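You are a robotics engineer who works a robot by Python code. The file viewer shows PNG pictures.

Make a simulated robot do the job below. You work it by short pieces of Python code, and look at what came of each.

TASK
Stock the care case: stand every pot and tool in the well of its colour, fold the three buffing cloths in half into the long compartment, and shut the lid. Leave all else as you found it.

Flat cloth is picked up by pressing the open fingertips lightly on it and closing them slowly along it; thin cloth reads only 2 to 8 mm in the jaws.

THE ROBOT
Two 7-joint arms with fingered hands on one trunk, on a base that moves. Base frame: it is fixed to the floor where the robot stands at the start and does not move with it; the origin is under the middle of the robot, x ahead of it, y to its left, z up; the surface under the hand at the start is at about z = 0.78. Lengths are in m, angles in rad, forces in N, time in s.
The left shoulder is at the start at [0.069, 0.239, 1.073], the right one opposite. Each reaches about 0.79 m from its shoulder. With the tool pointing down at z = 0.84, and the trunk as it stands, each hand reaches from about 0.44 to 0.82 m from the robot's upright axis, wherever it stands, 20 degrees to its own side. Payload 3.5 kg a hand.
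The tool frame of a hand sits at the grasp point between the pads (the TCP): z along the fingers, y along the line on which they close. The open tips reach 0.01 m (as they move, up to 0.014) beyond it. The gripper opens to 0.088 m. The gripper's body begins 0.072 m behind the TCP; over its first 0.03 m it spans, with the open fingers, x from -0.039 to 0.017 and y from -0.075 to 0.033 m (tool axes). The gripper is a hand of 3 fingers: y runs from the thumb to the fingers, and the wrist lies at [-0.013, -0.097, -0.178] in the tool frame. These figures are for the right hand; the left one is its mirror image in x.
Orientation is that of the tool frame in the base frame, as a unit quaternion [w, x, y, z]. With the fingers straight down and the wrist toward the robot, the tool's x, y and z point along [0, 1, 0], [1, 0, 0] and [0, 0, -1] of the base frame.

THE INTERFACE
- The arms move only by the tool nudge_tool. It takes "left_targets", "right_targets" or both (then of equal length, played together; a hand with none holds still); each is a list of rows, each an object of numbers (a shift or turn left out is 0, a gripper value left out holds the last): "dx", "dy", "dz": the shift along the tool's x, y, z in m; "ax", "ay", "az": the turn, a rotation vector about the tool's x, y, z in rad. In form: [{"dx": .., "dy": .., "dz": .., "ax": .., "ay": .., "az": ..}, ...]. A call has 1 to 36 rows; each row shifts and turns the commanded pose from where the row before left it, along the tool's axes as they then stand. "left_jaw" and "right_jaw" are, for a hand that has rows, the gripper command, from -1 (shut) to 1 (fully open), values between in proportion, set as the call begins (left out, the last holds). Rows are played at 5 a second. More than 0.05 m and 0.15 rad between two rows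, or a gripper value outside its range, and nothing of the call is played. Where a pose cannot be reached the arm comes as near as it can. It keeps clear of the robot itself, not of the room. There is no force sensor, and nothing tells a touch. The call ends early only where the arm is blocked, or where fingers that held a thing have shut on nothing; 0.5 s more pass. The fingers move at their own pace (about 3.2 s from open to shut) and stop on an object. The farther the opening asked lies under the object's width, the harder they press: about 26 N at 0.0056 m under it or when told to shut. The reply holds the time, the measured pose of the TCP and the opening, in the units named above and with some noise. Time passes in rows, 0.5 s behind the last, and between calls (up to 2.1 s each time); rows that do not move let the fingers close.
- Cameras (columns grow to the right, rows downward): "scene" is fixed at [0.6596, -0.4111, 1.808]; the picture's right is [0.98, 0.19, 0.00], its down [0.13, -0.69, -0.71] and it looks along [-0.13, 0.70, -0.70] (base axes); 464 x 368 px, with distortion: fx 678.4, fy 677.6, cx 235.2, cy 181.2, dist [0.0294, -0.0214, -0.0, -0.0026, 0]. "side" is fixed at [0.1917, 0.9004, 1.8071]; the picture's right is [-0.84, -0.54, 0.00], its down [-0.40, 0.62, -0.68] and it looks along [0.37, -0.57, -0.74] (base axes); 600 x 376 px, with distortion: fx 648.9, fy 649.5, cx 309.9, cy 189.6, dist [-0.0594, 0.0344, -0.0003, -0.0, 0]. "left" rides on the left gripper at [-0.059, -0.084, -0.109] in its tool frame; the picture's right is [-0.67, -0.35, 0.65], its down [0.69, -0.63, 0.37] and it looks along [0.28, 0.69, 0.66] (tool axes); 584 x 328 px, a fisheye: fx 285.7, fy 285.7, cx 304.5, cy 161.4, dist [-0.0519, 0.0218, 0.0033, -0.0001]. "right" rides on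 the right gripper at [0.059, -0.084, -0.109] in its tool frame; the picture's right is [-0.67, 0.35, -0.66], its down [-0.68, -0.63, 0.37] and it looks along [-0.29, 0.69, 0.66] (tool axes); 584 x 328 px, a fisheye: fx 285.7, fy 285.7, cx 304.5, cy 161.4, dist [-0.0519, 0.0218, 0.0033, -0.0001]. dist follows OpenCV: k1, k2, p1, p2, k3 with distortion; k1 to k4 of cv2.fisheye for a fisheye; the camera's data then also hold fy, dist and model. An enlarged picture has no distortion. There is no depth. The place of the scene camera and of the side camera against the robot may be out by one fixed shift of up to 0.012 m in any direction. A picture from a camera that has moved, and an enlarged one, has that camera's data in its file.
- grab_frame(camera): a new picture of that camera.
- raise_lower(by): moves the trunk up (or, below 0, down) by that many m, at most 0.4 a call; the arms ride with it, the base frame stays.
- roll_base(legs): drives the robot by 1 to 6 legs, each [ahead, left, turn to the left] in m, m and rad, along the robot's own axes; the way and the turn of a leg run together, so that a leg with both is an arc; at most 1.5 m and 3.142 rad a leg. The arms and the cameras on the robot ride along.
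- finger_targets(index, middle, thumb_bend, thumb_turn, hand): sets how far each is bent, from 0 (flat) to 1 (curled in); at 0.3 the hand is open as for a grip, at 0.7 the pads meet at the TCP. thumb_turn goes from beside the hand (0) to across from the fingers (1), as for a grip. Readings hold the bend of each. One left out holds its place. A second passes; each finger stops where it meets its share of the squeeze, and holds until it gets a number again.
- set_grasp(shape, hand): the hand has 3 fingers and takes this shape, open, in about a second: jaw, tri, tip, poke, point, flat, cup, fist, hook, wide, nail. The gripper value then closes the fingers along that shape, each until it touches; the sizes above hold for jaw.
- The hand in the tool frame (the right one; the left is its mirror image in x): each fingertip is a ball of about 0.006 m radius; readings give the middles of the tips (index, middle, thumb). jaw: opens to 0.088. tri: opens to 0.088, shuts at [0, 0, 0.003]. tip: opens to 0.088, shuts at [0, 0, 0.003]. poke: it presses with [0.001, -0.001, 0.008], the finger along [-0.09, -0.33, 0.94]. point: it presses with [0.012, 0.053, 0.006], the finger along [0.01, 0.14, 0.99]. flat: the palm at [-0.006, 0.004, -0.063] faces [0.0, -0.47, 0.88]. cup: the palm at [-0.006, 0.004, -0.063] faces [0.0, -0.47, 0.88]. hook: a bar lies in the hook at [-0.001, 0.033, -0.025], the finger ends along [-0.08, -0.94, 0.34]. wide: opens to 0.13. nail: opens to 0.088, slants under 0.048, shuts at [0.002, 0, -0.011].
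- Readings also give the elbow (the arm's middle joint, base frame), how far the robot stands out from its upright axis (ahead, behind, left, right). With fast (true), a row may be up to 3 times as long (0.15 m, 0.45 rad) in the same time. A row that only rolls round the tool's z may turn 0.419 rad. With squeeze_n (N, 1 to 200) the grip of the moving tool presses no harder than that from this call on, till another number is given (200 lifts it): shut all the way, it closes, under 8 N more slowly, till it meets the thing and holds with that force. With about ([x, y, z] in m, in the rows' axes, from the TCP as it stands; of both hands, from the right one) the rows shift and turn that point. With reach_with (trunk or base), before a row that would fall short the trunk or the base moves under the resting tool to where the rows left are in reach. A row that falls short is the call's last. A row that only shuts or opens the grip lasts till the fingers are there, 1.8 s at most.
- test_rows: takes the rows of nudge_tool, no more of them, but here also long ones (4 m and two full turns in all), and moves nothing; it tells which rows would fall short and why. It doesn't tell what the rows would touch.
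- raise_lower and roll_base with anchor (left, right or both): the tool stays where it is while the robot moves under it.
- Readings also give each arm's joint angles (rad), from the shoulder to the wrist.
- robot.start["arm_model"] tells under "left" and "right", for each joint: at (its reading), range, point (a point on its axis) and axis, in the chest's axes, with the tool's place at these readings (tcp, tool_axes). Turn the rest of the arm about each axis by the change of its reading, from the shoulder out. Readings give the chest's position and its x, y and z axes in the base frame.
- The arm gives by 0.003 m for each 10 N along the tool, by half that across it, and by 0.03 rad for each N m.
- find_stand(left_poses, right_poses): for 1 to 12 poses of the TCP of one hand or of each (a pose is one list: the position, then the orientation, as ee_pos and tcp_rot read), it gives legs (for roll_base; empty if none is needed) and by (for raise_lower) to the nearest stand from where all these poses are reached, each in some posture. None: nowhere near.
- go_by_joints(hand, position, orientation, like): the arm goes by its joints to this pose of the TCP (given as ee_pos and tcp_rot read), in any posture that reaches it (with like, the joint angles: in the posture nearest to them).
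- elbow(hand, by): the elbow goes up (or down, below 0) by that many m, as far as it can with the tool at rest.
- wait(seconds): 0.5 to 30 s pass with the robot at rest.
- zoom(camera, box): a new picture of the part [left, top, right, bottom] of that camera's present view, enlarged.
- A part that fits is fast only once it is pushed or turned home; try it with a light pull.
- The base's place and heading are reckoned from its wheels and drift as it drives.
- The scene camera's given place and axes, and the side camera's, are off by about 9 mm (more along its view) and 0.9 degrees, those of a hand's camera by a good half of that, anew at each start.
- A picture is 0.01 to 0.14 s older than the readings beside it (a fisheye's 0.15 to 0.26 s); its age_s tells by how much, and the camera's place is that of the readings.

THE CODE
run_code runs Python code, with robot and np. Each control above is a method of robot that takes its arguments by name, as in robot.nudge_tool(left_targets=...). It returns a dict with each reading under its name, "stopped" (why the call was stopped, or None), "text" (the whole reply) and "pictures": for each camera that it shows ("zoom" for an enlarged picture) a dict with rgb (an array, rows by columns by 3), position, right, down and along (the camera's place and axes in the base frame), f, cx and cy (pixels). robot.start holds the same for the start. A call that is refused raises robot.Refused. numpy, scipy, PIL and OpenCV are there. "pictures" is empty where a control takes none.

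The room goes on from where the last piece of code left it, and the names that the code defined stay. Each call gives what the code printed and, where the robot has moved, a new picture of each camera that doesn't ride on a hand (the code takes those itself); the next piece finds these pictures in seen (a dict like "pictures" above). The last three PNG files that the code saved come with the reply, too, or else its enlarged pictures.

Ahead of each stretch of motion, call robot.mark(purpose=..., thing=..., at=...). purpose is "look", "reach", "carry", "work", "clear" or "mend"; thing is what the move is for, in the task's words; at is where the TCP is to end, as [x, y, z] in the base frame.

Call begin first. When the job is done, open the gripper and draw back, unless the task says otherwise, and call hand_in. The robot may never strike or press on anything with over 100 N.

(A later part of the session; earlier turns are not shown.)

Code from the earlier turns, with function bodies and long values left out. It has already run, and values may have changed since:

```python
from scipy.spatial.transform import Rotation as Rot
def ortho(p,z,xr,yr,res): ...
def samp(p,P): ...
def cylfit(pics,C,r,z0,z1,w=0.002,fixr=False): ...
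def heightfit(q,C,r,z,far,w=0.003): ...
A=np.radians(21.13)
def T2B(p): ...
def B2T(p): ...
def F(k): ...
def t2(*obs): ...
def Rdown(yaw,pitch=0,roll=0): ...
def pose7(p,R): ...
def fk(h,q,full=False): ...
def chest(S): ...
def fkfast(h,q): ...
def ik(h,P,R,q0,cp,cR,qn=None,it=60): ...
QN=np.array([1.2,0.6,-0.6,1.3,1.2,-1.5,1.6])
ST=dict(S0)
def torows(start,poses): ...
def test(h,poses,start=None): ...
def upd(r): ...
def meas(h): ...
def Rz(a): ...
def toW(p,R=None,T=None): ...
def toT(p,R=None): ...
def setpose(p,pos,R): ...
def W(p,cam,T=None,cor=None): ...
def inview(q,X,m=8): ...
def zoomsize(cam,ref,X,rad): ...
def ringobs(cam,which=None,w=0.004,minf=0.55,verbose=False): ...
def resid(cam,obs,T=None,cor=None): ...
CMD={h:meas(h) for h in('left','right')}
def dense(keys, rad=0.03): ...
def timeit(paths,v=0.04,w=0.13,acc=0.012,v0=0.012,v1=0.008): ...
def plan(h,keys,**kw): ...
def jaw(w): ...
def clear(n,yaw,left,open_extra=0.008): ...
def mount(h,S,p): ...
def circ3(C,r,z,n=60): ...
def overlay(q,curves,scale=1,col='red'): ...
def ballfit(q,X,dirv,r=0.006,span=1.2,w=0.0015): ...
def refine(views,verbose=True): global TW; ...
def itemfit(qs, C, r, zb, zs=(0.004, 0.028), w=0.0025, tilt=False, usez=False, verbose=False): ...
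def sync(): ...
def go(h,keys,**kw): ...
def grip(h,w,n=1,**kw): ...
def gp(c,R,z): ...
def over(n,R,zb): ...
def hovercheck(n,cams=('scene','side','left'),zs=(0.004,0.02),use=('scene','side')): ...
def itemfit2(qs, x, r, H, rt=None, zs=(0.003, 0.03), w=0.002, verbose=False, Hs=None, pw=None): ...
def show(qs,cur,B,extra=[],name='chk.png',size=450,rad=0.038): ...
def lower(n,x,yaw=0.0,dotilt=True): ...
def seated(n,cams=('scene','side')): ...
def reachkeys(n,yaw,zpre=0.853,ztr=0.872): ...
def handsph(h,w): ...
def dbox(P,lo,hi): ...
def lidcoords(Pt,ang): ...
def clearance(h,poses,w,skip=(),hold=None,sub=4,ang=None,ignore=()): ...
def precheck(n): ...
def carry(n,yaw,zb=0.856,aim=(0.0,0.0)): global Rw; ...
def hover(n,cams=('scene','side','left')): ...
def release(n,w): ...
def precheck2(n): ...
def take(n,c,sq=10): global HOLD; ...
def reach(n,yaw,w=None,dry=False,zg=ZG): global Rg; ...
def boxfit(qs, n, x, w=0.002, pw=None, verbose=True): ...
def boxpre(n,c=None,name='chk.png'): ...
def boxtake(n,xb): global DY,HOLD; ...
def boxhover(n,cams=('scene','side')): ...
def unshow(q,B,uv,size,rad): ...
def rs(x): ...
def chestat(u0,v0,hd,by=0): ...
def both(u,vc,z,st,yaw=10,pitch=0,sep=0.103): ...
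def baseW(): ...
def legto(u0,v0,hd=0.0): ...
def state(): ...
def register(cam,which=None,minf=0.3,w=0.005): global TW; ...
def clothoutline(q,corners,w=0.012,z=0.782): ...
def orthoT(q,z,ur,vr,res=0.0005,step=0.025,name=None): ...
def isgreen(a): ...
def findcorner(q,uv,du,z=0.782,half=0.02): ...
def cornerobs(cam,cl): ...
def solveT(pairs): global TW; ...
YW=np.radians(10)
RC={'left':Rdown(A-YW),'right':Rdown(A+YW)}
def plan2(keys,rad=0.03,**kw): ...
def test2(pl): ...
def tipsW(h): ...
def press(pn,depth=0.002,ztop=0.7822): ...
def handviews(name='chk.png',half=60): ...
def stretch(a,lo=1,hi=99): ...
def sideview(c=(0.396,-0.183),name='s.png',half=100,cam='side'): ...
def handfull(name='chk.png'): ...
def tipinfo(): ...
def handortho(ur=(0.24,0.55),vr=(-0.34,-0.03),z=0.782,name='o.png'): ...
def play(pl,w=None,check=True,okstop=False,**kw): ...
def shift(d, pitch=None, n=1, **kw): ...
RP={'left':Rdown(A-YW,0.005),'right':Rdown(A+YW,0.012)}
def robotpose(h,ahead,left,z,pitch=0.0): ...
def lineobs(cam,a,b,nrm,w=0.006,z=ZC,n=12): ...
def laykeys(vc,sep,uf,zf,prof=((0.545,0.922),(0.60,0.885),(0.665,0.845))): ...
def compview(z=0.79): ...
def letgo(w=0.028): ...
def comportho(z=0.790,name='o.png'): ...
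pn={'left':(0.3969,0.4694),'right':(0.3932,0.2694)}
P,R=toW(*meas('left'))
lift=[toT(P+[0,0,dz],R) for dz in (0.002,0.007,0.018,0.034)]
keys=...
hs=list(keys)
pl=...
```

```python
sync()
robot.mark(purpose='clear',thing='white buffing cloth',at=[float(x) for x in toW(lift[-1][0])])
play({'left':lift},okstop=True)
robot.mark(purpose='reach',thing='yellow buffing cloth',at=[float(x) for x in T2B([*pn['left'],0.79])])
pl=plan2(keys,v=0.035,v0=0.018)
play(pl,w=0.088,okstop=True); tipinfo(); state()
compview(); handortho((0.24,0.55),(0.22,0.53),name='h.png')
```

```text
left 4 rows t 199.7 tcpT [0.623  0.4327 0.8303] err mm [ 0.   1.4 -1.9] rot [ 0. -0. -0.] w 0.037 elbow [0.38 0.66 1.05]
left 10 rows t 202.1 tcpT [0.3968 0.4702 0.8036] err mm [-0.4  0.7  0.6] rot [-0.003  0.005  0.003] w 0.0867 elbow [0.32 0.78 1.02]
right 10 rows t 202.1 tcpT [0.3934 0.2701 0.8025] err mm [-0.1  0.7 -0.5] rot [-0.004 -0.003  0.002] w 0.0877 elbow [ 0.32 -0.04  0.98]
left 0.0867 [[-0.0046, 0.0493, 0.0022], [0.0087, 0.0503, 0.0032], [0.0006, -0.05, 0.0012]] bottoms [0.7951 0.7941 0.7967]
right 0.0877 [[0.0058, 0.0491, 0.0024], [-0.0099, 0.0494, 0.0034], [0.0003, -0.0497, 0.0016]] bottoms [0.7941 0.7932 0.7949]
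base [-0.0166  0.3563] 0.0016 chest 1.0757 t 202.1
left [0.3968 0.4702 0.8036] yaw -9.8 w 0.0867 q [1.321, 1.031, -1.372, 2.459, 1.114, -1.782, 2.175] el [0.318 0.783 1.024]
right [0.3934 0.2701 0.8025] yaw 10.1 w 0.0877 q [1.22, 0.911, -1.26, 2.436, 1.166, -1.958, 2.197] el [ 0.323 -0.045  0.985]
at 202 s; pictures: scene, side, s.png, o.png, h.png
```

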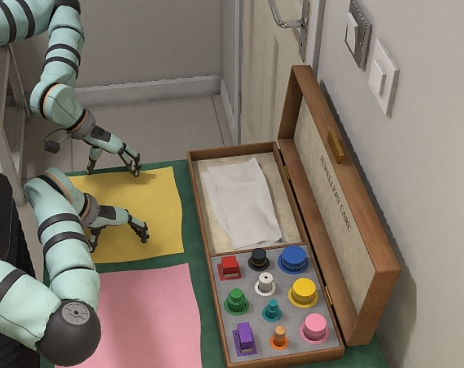

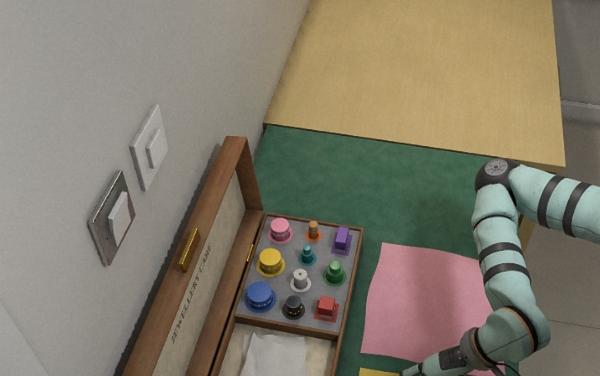

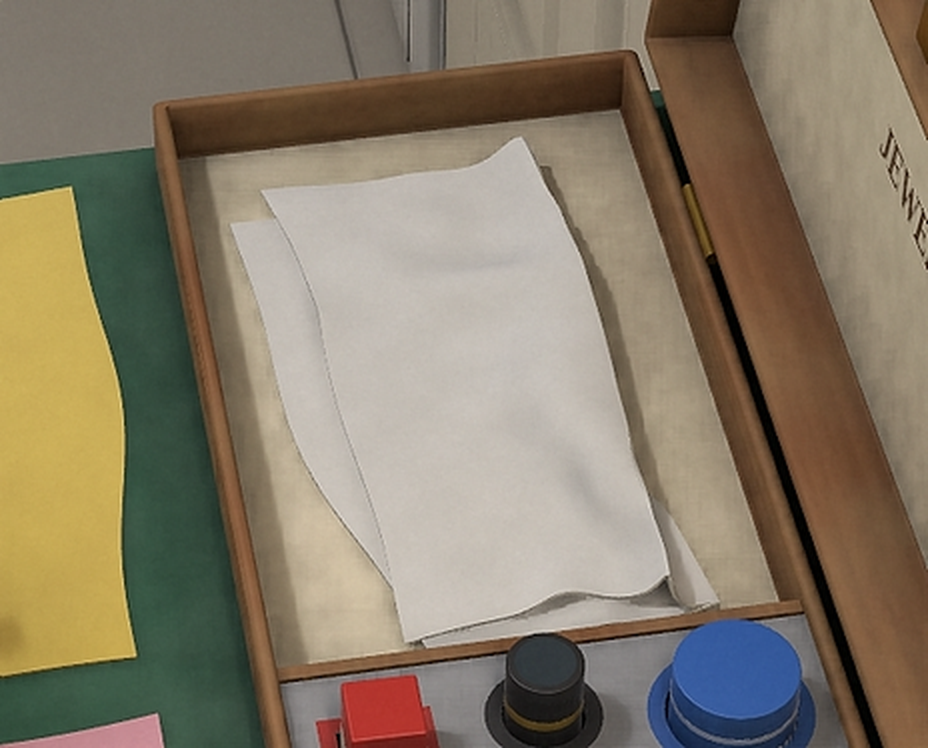

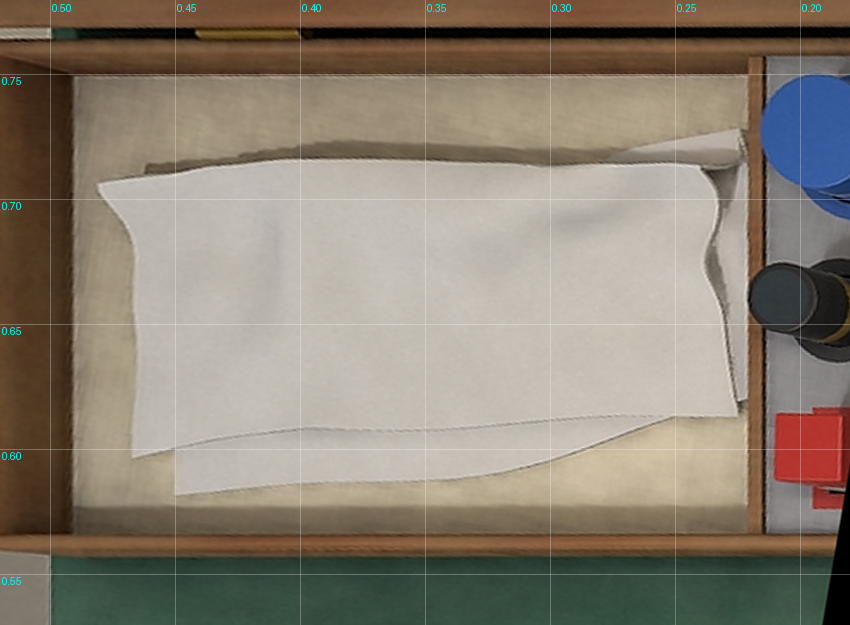

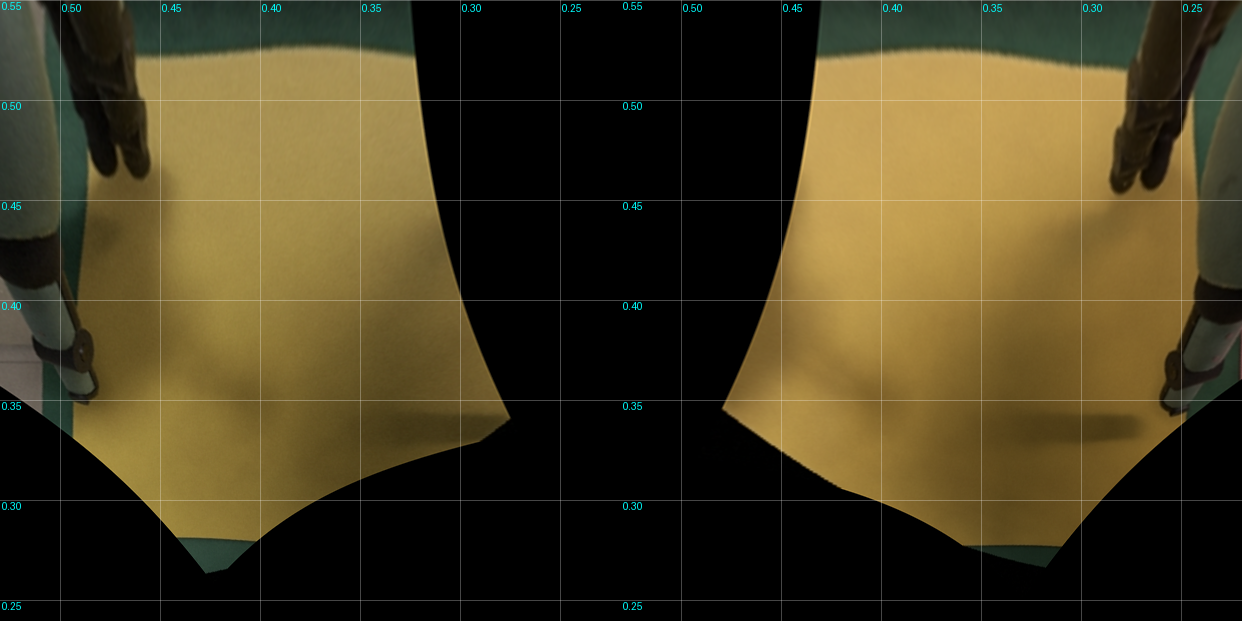

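```python
pn={'left':(0.3985,0.4685),'right':(0.3938,0.2705)}
def press2(pn,depth=0.0012,ztop=0.7822):
    sync(); pl={}
    for h in pn:
        ft=np.array(ST[h+'_fingertips']); s=1 if h=='left' else -1
        pit=(ft[1,2]-ft[2,2])/(ft[1,1]-ft[2,1]); RP[h]=Rdown(A-s*YW,pit)
        off=(ft@RP[h].T)[:,2]; z=ztop+0.006-depth-(off[1]+off[2])/2; z0=toW(meas(h)[0])[2]
        print(h,'pitch',pit,'off',off,'z',z)
        pl[h]=[toT(T2B([*pn[h],z0+(z-z0)*t]),RP[h]) for t in(0.5,0.85,1.0)]
    play(pl); tipinfo()
press2(pn)
def edgesU(col='yellow',z=0.7822,vs=(0.27,0.32,0.37,0.42,0.47),ur=(0.24,0.55)):
    # near and far edge of the cloth along lines of constant v, by each camera
    out={}
    for cam in('scene','side','left','right'):
        q=W(robot.grab_frame(camera=cam)['pictures'][cam],cam); row=[]
        for v in vs:
            us=np.arange(ur[0],ur[1],0.0005); c,ok=samp(q,T2B(np.c_[us,np.full_like(us,v),np.full_like(us,z)])); c=c.astype(float)+1
            if col=='yellow': m=(c[:,0]>1.5*c[:,2])&(c[:,0]>0.95*c[:,1])&(c[:,1]>1.3*c[:,2])
            else: m=(c[:,0]>1.15*c[:,1])&(c[:,2]>0.9*c[:,1])
            gr=(c[:,1]>1.15*c[:,0])&ok; m&=ok; i=np.flatnonzero(m)
            if len(i)<10: row.append('   -      -  '); continue
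            n=us[i[0]] if gr[max(0,i[0]-10):i[0]].any() else np.nan; f=us[i[-1]] if gr[i[-1]:i[-1]+10].any() else np.nan
            row.append('%.4f %.4f'%(n,f))
        print(cam.ljust(6),' | '.join(row))
edgesU()
```

```text
left pitch 0.019940179461615155 off [-0.0012 -0.0022 -0.0022] z 0.7891965718139468
right pitch 0.018163471241170532 off [-0.0015 -0.0025 -0.0025] z 0.7895023119926083
left 3 rows t 203.2 tcpT [0.3978 0.4683 0.7901] err mm [-0.6 -0.4  0.9] rot [-0.002 -0.    -0.005] w 0.0867 elbow [0.32 0.78 1.01]
right 3 rows t 203.2 tcpT [0.3931 0.27   0.7898] err mm [-0.4 -0.7  0.3] rot [-0.002 -0.     0.002] w 0.0877 elbow [ 0.32 -0.05  0.97]
left 0.0867 [[-0.0046, 0.0493, 0.0022], [0.0101, 0.0506, 0.0036], [0.0006, -0.05, 0.0012]] bottoms [0.7829 0.7815 0.7819]
right 0.0877 [[0.0058, 0.0491, 0.0024], [-0.0099, 0.0494, 0.0034], [0.0003, -0.0497, 0.0016]] bottoms [0.7822 0.7813 0.7814]
scene  nan 0.5185 | nan 0.5235 | nan 0.5290 | nan 0.5255 | nan 0.5230
side      -      -   |    -      -   |    -      -   |    -      -   |    -      -  
left      -      -   | nan nan | nan 0.5300 | 0.2805 0.5265 | nan nan
right  nan nan | 0.2770 0.5225 | nan 0.5280 | nan 0.5245 |    -      -
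at 203 s; pictures: scene, side
```

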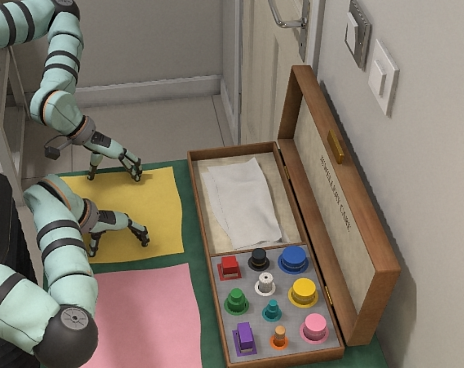

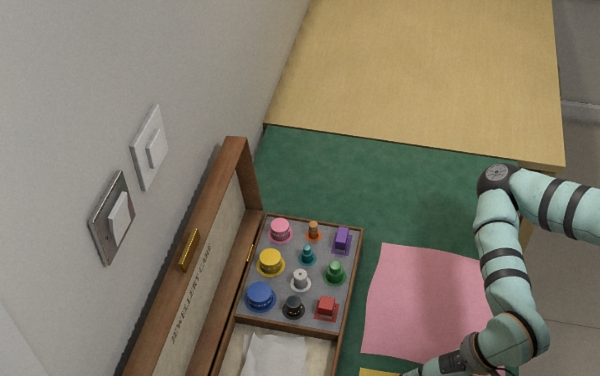

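```python
def closerows(w,dz,dp,fr=(0.35,0.65,0.85,1.0,1.0),**kw):
    sync(); pl={}
    for h in dz:
        P,R=toW(*meas(h)); pl[h]=[toT(P+[0,0,dz[h]*t],R@Rot.from_rotvec([-dp[h]*t,0,0]).as_matrix()) for t in fr]
    play(pl,w=w,okstop=True,**kw); tipinfo()
robot.mark(purpose='reach',thing='yellow buffing cloth (pinch its midline)',at=[float(x) for x in T2B([*pn['left'],0.79])])
closerows(0.062,{'left':0.0010,'right':0.0005},{'left':-0.017,'right':-0.016},squeeze_n=25)
edgesU(); sideview((0.40,0.37),cam='scene',half=85); handviews()
```

```text
left 5 rows t 204.7 tcpT [0.3981 0.4685 0.7905] err mm [ 0.2  0.3 -0.6] rot [ 0.002 -0.005 -0.003] w 0.0199 elbow [0.32 0.78 1.01]
right 5 rows t 204.7 tcpT [0.3939 0.27   0.7907] err mm [0.7 0.2 0.4] rot [ 0.005 -0.003  0.   ] w 0.0151 elbow [ 0.32 -0.05  0.98]
left 0.0199 [[-0.0057, 0.0094, 0.0014], [0.0089, 0.0138, 0.0017], [-0.0006, -0.0096, -0.0004]] bottoms [0.7832 0.7829 0.7848]
right 0.0151 [[0.0049, 0.0092, 0.0017], [-0.0091, 0.012, 0.0019], [0.0007, -0.0044, -0.0011]] bottoms [0.7831 0.7829 0.7858]
scene  nan 0.5190 | nan 0.5135 | nan 0.5125 | nan 0.5030 | nan 0.4900
side      -      -   |    -      -   |    -      -   |    -      -   |    -      -  
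left      -      -   | nan nan | nan 0.5145 | 0.3050 0.5045 | nan nan
right  nan nan | 0.3040 0.5140 | 0.3010 0.5125 | nan 0.5030 |    -      -
at 207 s; pictures: scene, side, s.png, chk.png
```

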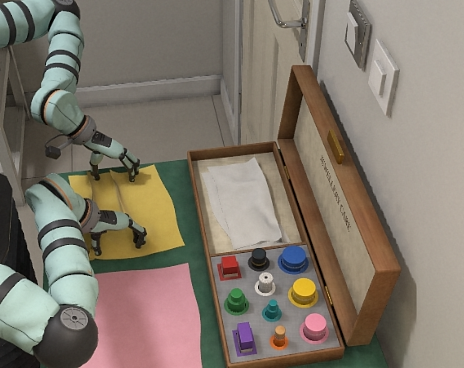

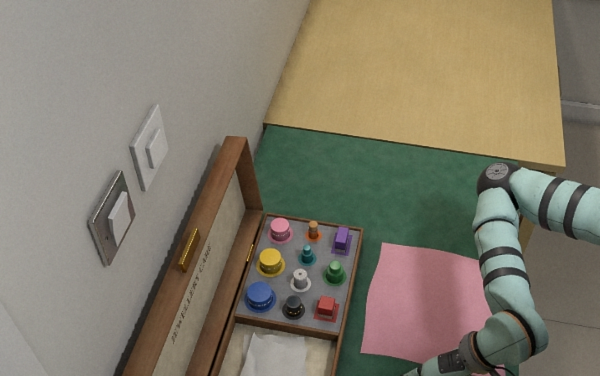

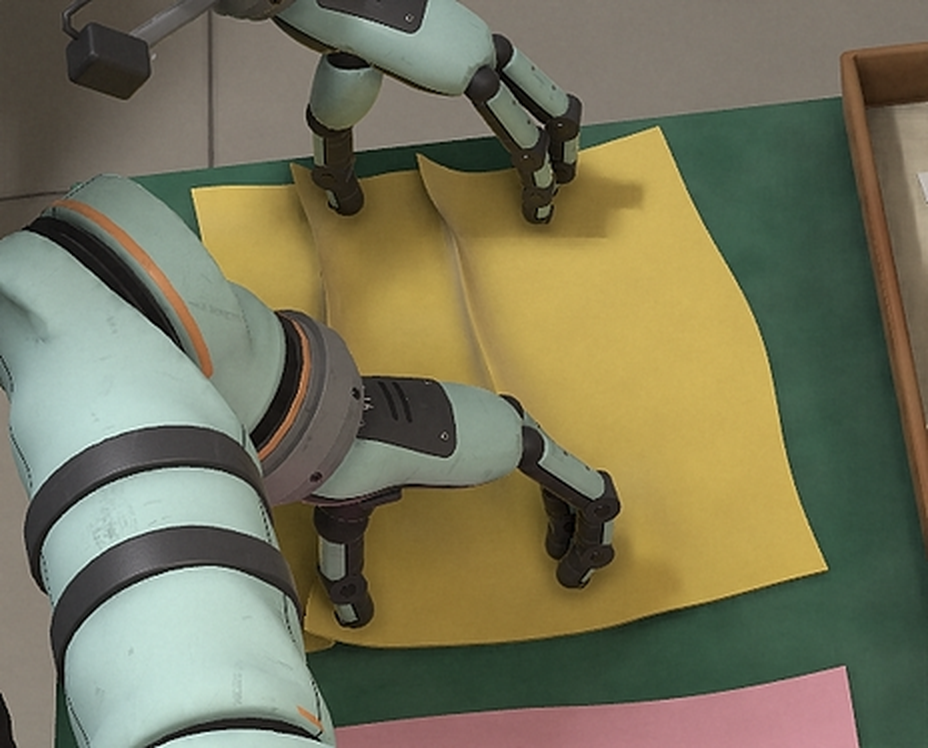

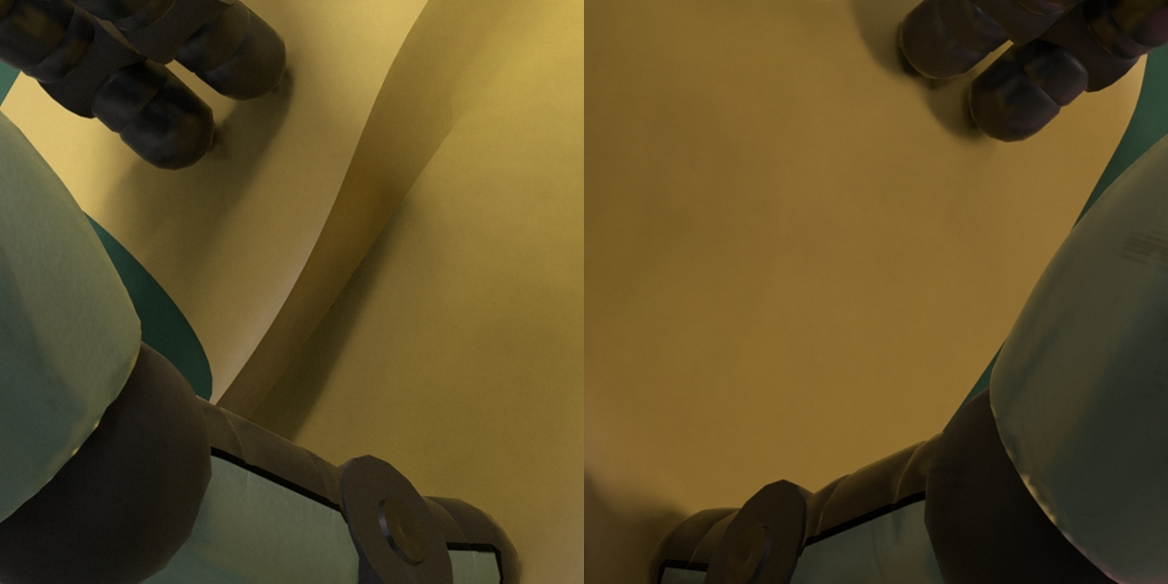

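```python
r=robot.grab_frame(camera='left'); print([k for k in r]); 
for k in r:
    if k not in('pictures','text','stopped'): ST[k]=r[k]
tipinfo(); print(r['text'][:1500])
handfull(); 
q=sideview((0.40,0.37),cam='scene',half=85); orthoT(q,0.7822,(0.24,0.55),(0.22,0.53),res=0.0004,step=0.05,name='o.png')
handortho((0.24,0.55),(0.22,0.53),name='h.png')
```

```text
['stopped', 'text', 'taken', 'pictures']
left 0.0199 [[-0.0057, 0.0094, 0.0014], [0.0089, 0.0138, 0.0017], [-0.0006, -0.0096, -0.0004]] bottoms [0.7832 0.7829 0.7848]
right 0.0151 [[0.0049, 0.0092, 0.0017], [-0.0091, 0.012, 0.0019], [0.0007, -0.0044, -0.0011]] bottoms [0.7831 0.7829 0.7858]
taken
at 207 s; pictures: s.png, o.png, h.png
```

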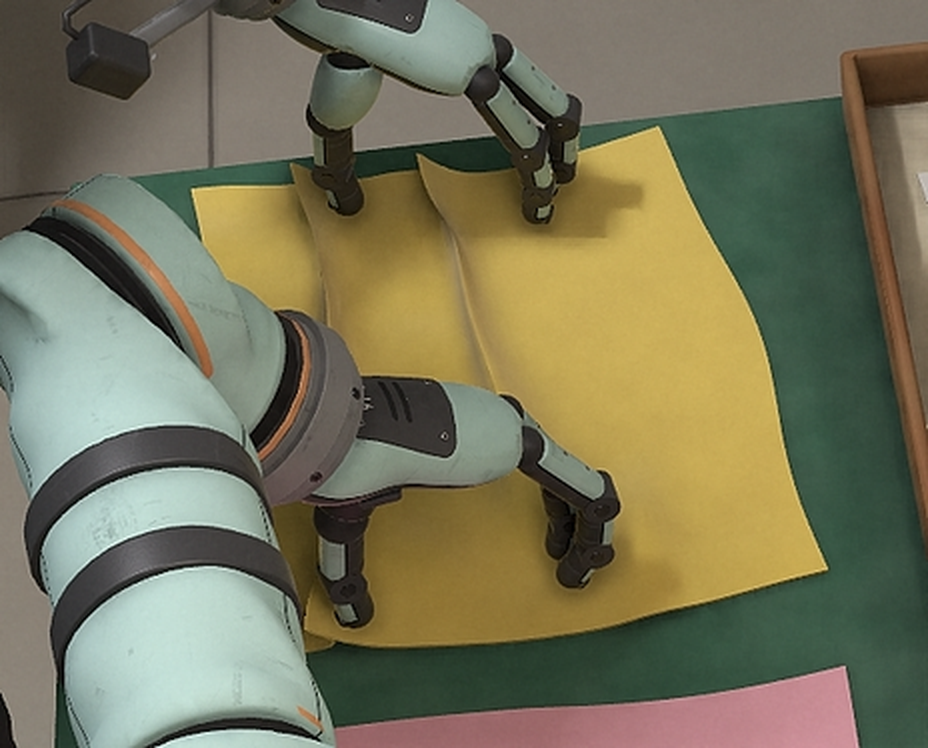

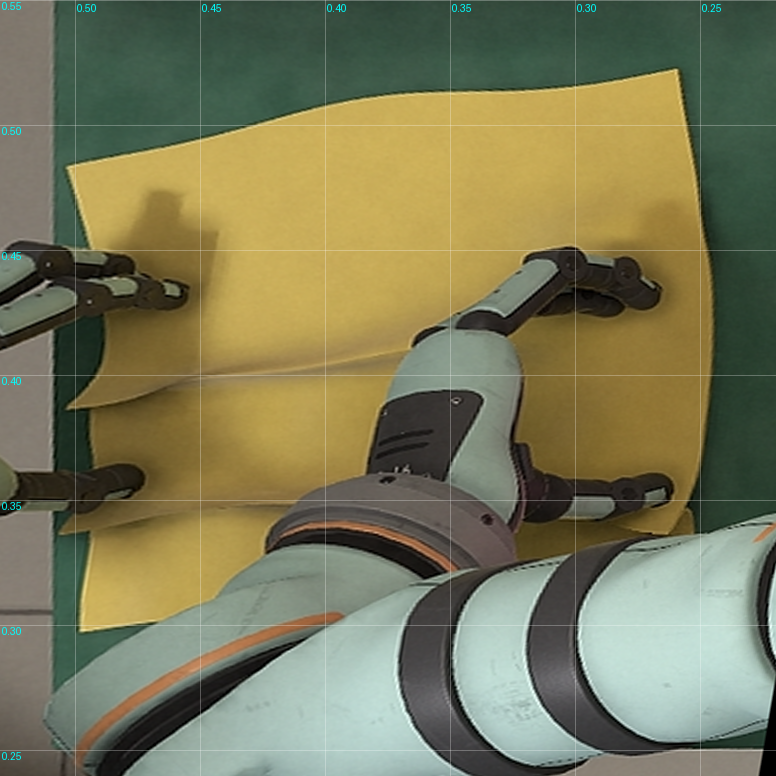

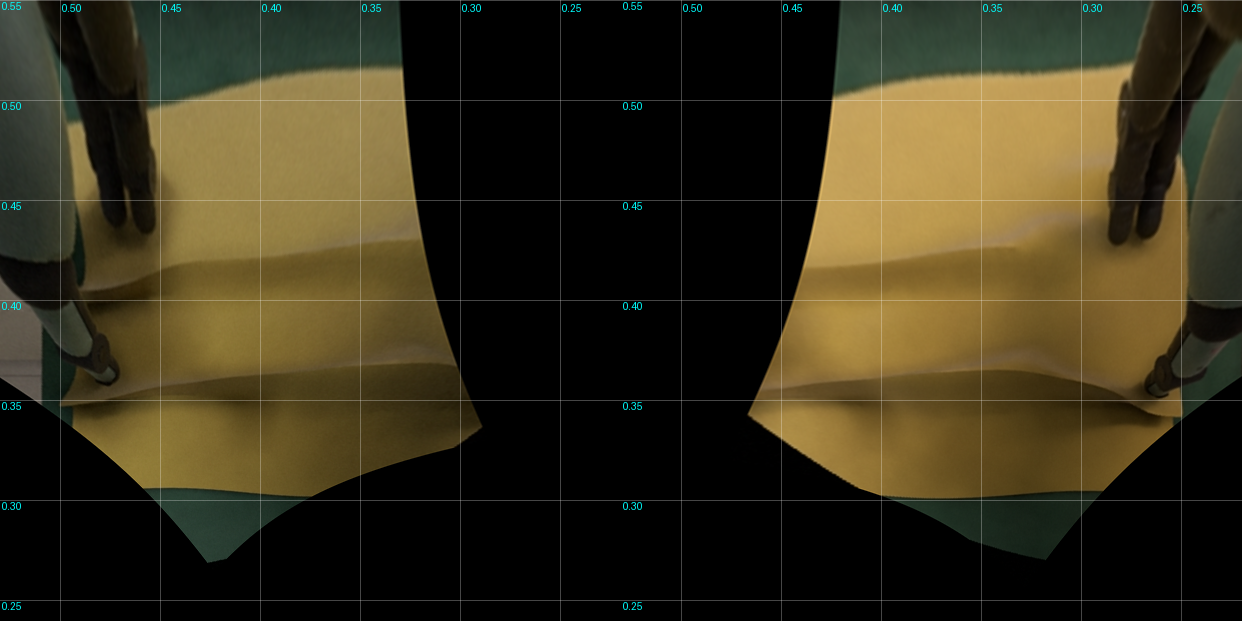

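```python
robot.mark(purpose='reach',thing='yellow buffing cloth (gather its midline)',at=[float(x) for x in T2B([*pn['left'],0.79])])
r=upd(robot.finger_targets(thumb_bend=0.64,hand='left')); tipinfo(); state()
def clothlook(col='yellow',c=(0.40,0.37),vs=(0.27,0.32,0.37,0.42,0.47)):
    edgesU(col,vs=vs); q=sideview(c,cam='scene',half=85); handviews(); handortho((0.24,0.55),(c[1]-0.15,c[1]+0.16),name='h.png'); return q
q=clothlook()
```

```text
left 0.0414 [[-0.0051, 0.0372, 0.0041], [0.0092, 0.0354, 0.0037], [-0.0015, -0.0191, 0.0031]] bottoms [0.7819 0.7823 0.7828]
right 0.0616 [[0.0055, 0.0365, 0.0033], [-0.0088, 0.0366, 0.0033], [-0.0005, -0.0379, 0.003]] bottoms [0.7817 0.7816 0.7815]
base [-0.0167  0.3564] 0.0016 chest 1.0758 t 207.6
left [0.3967 0.4679 0.7919] yaw -10.5 w 0.0414 q [1.288, 1.014, -1.386, 2.438, 1.049, -1.763, 2.157] el [0.316 0.783 1.013]
right [0.393  0.2703 0.7907] yaw 10.1 w 0.0616 q [1.185, 0.906, -1.274, 2.419, 1.098, -1.925, 2.173] el [ 0.318 -0.046  0.976]
scene  nan 0.5205 | nan 0.5140 | nan 0.5125 | nan 0.5030 | nan 0.4900
side      -      -   |    -      -   |    -      -   |    -      -   |    -      -  
left      -      -   | nan nan | nan 0.5145 | 0.3050 0.5050 | nan nan
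right  nan nan | 0.3040 0.5140 | 0.3010 0.5130 | nan 0.5030 |    -      -
at 208 s; pictures: scene, side, s.png, chk.png, h.png
```

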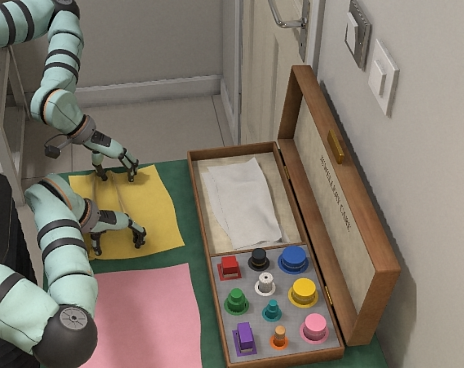

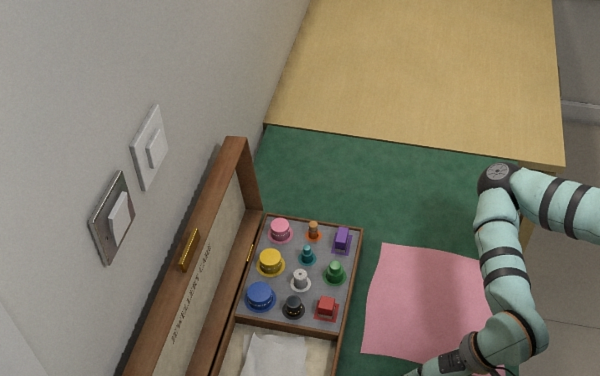

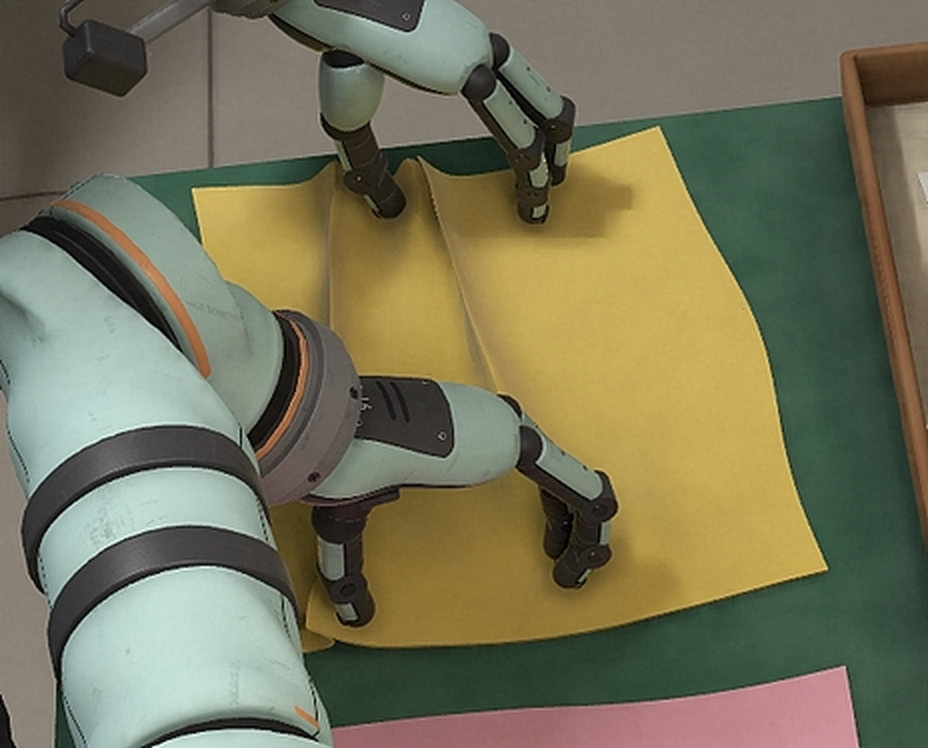

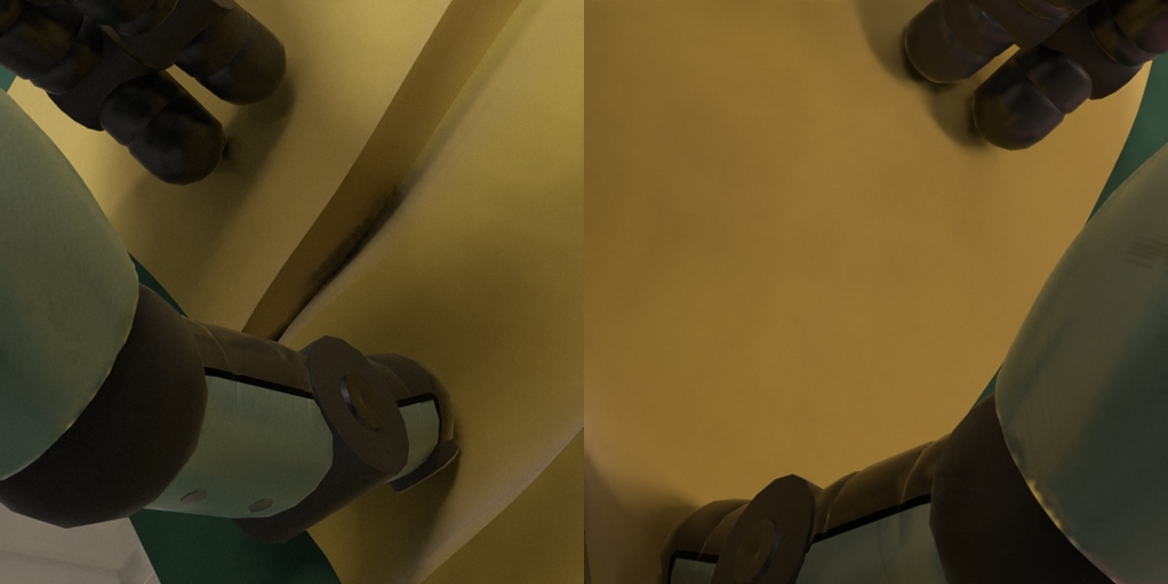

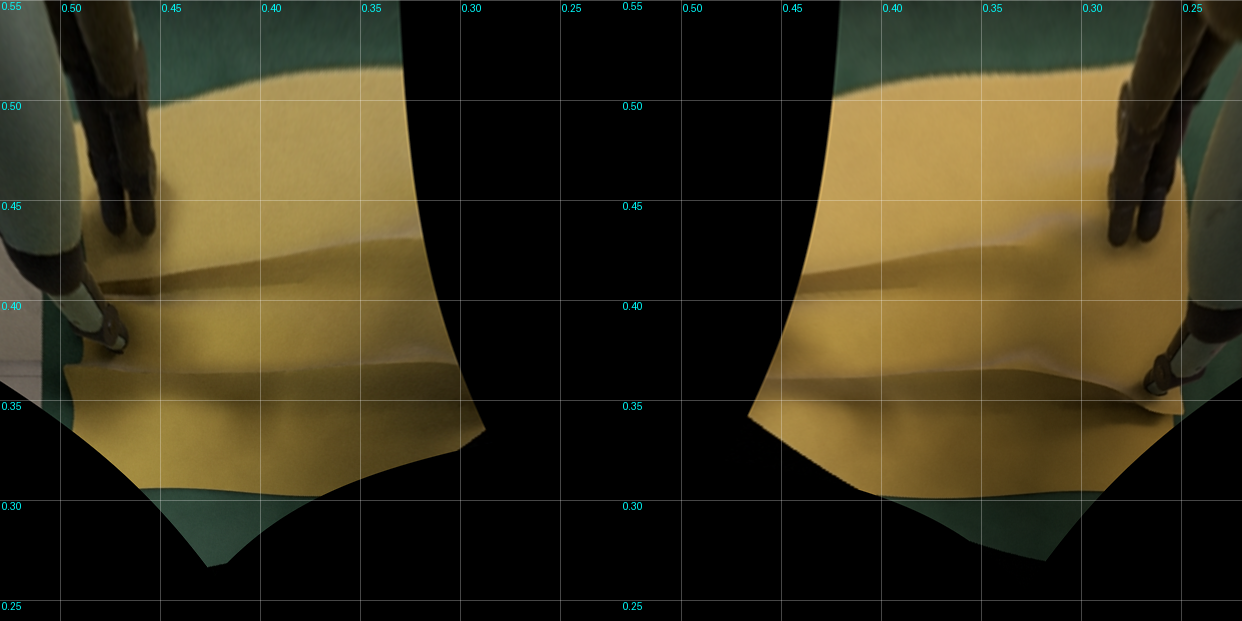

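```python
r=upd(robot.finger_targets(index=0.60,middle=0.60,hand='right')); tipinfo(); state()
q=clothlook()
```

```text
left 0.0408 [[-0.0051, 0.0372, 0.0041], [0.0092, 0.0354, 0.0037], [-0.0019, -0.0194, 0.0032]] bottoms [0.782  0.7824 0.7826]
right 0.0399 [[0.0055, 0.0171, 0.0034], [-0.0098, 0.0189, 0.0034], [-0.0005, -0.0379, 0.003]] bottoms [0.7815 0.7815 0.7816]
base [-0.0166  0.3564] 0.0016 chest 1.0758 t 208.8
left [0.3968 0.468  0.7919] yaw -10.5 w 0.0408 q [1.288, 1.014, -1.386, 2.44, 1.049, -1.763, 2.157] el [0.316 0.783 1.013]
right [0.3933 0.2703 0.7908] yaw 10.1 w 0.0399 q [1.185, 0.906, -1.274, 2.419, 1.098, -1.925, 2.173] el [ 0.318 -0.046  0.976]
scene  nan 0.5055 | nan 0.5050 | nan 0.5070 | nan 0.4990 | nan 0.4910
side      -      -   |    -      -   |    -      -   |    -      -   |    -      -  
left      -      -   | nan nan | nan 0.5085 | 0.3050 0.5010 | nan nan
right  nan 0.5130 | 0.3040 0.5050 | 0.3010 0.5065 | nan 0.4990 |    -      -
at 209 s; pictures: scene, side, s.png, chk.png, h.png
```

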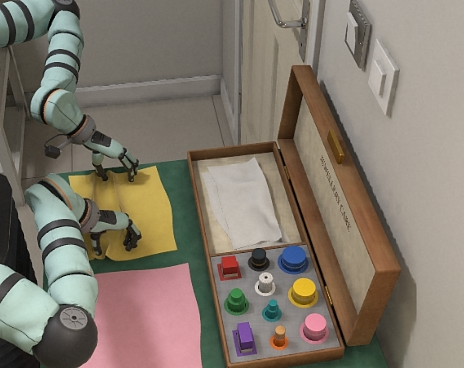

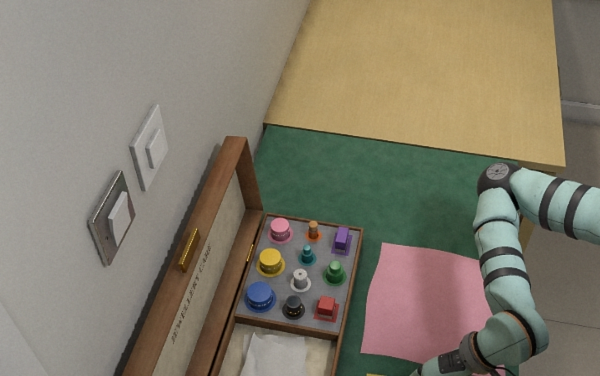

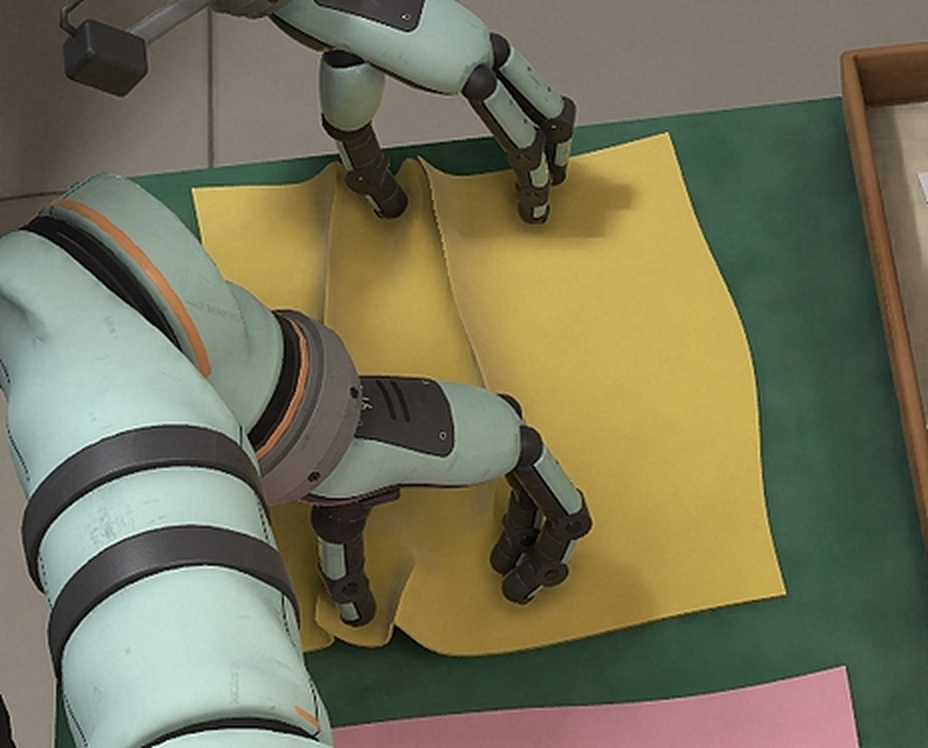

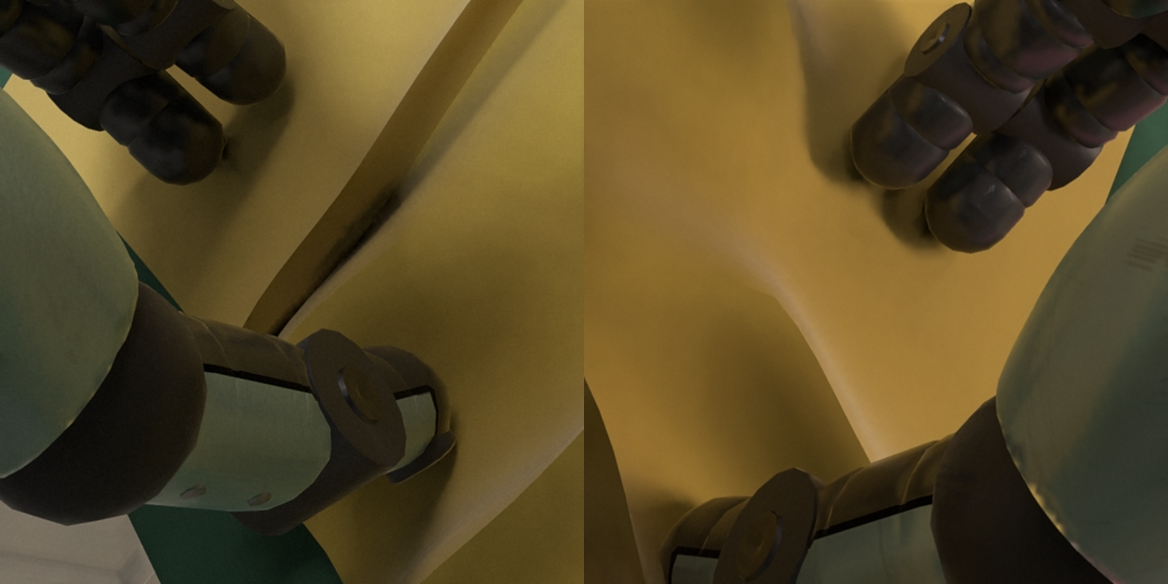

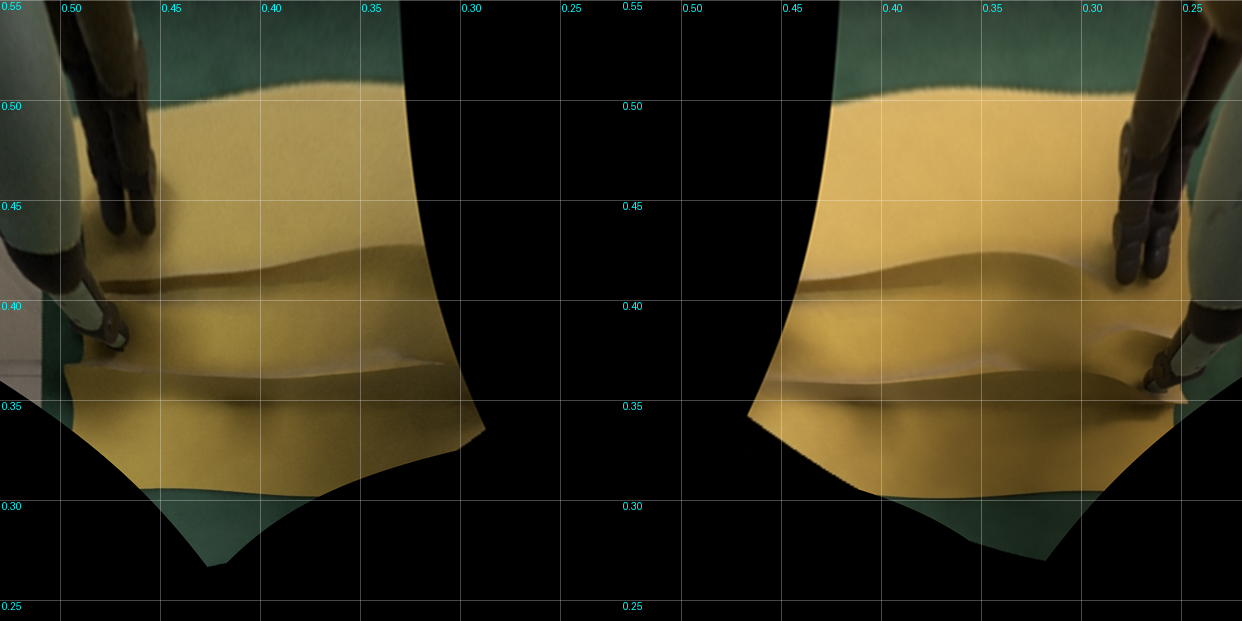

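```python
r=upd(robot.finger_targets(thumb_bend=0.62,hand='right')); tipinfo(); state()
q=clothlook()
```

```text
left 0.0399 [[-0.0051, 0.0372, 0.0041], [0.0092, 0.0354, 0.0037], [-0.002, -0.0178, 0.0031]] bottoms [0.7819 0.7823 0.7826]
right 0.0221 [[0.0055, 0.0171, 0.0034], [-0.0098, 0.0167, 0.0028], [0.0015, -0.0198, 0.0033]] bottoms [0.7818 0.7824 0.7819]
base [-0.0167  0.3564] 0.0016 chest 1.0755 t 210.0
left [0.3967 0.4679 0.7918] yaw -10.5 w 0.0399 q [1.288, 1.014, -1.386, 2.438, 1.049, -1.763, 2.155] el [0.316 0.783 1.013]
right [0.3921 0.2699 0.7912] yaw 10.3 w 0.0221 q [1.206, 0.915, -1.29, 2.421, 1.107, -1.909, 2.178] el [ 0.32  -0.046  0.981]
scene  nan 0.5050 | nan 0.5045 | nan 0.5065 | nan 0.4990 | nan 0.4905
side      -      -   |    -      -   |    -      -   |    -      -   |    -      -  
left      -      -   | nan nan | nan 0.5085 | 0.3050 0.5010 | nan nan
right  nan 0.5105 | 0.3035 0.5035 | 0.3010 0.5055 | nan 0.4985 |    -      -
at 210 s; pictures: scene, side, s.png, chk.png, h.png
```

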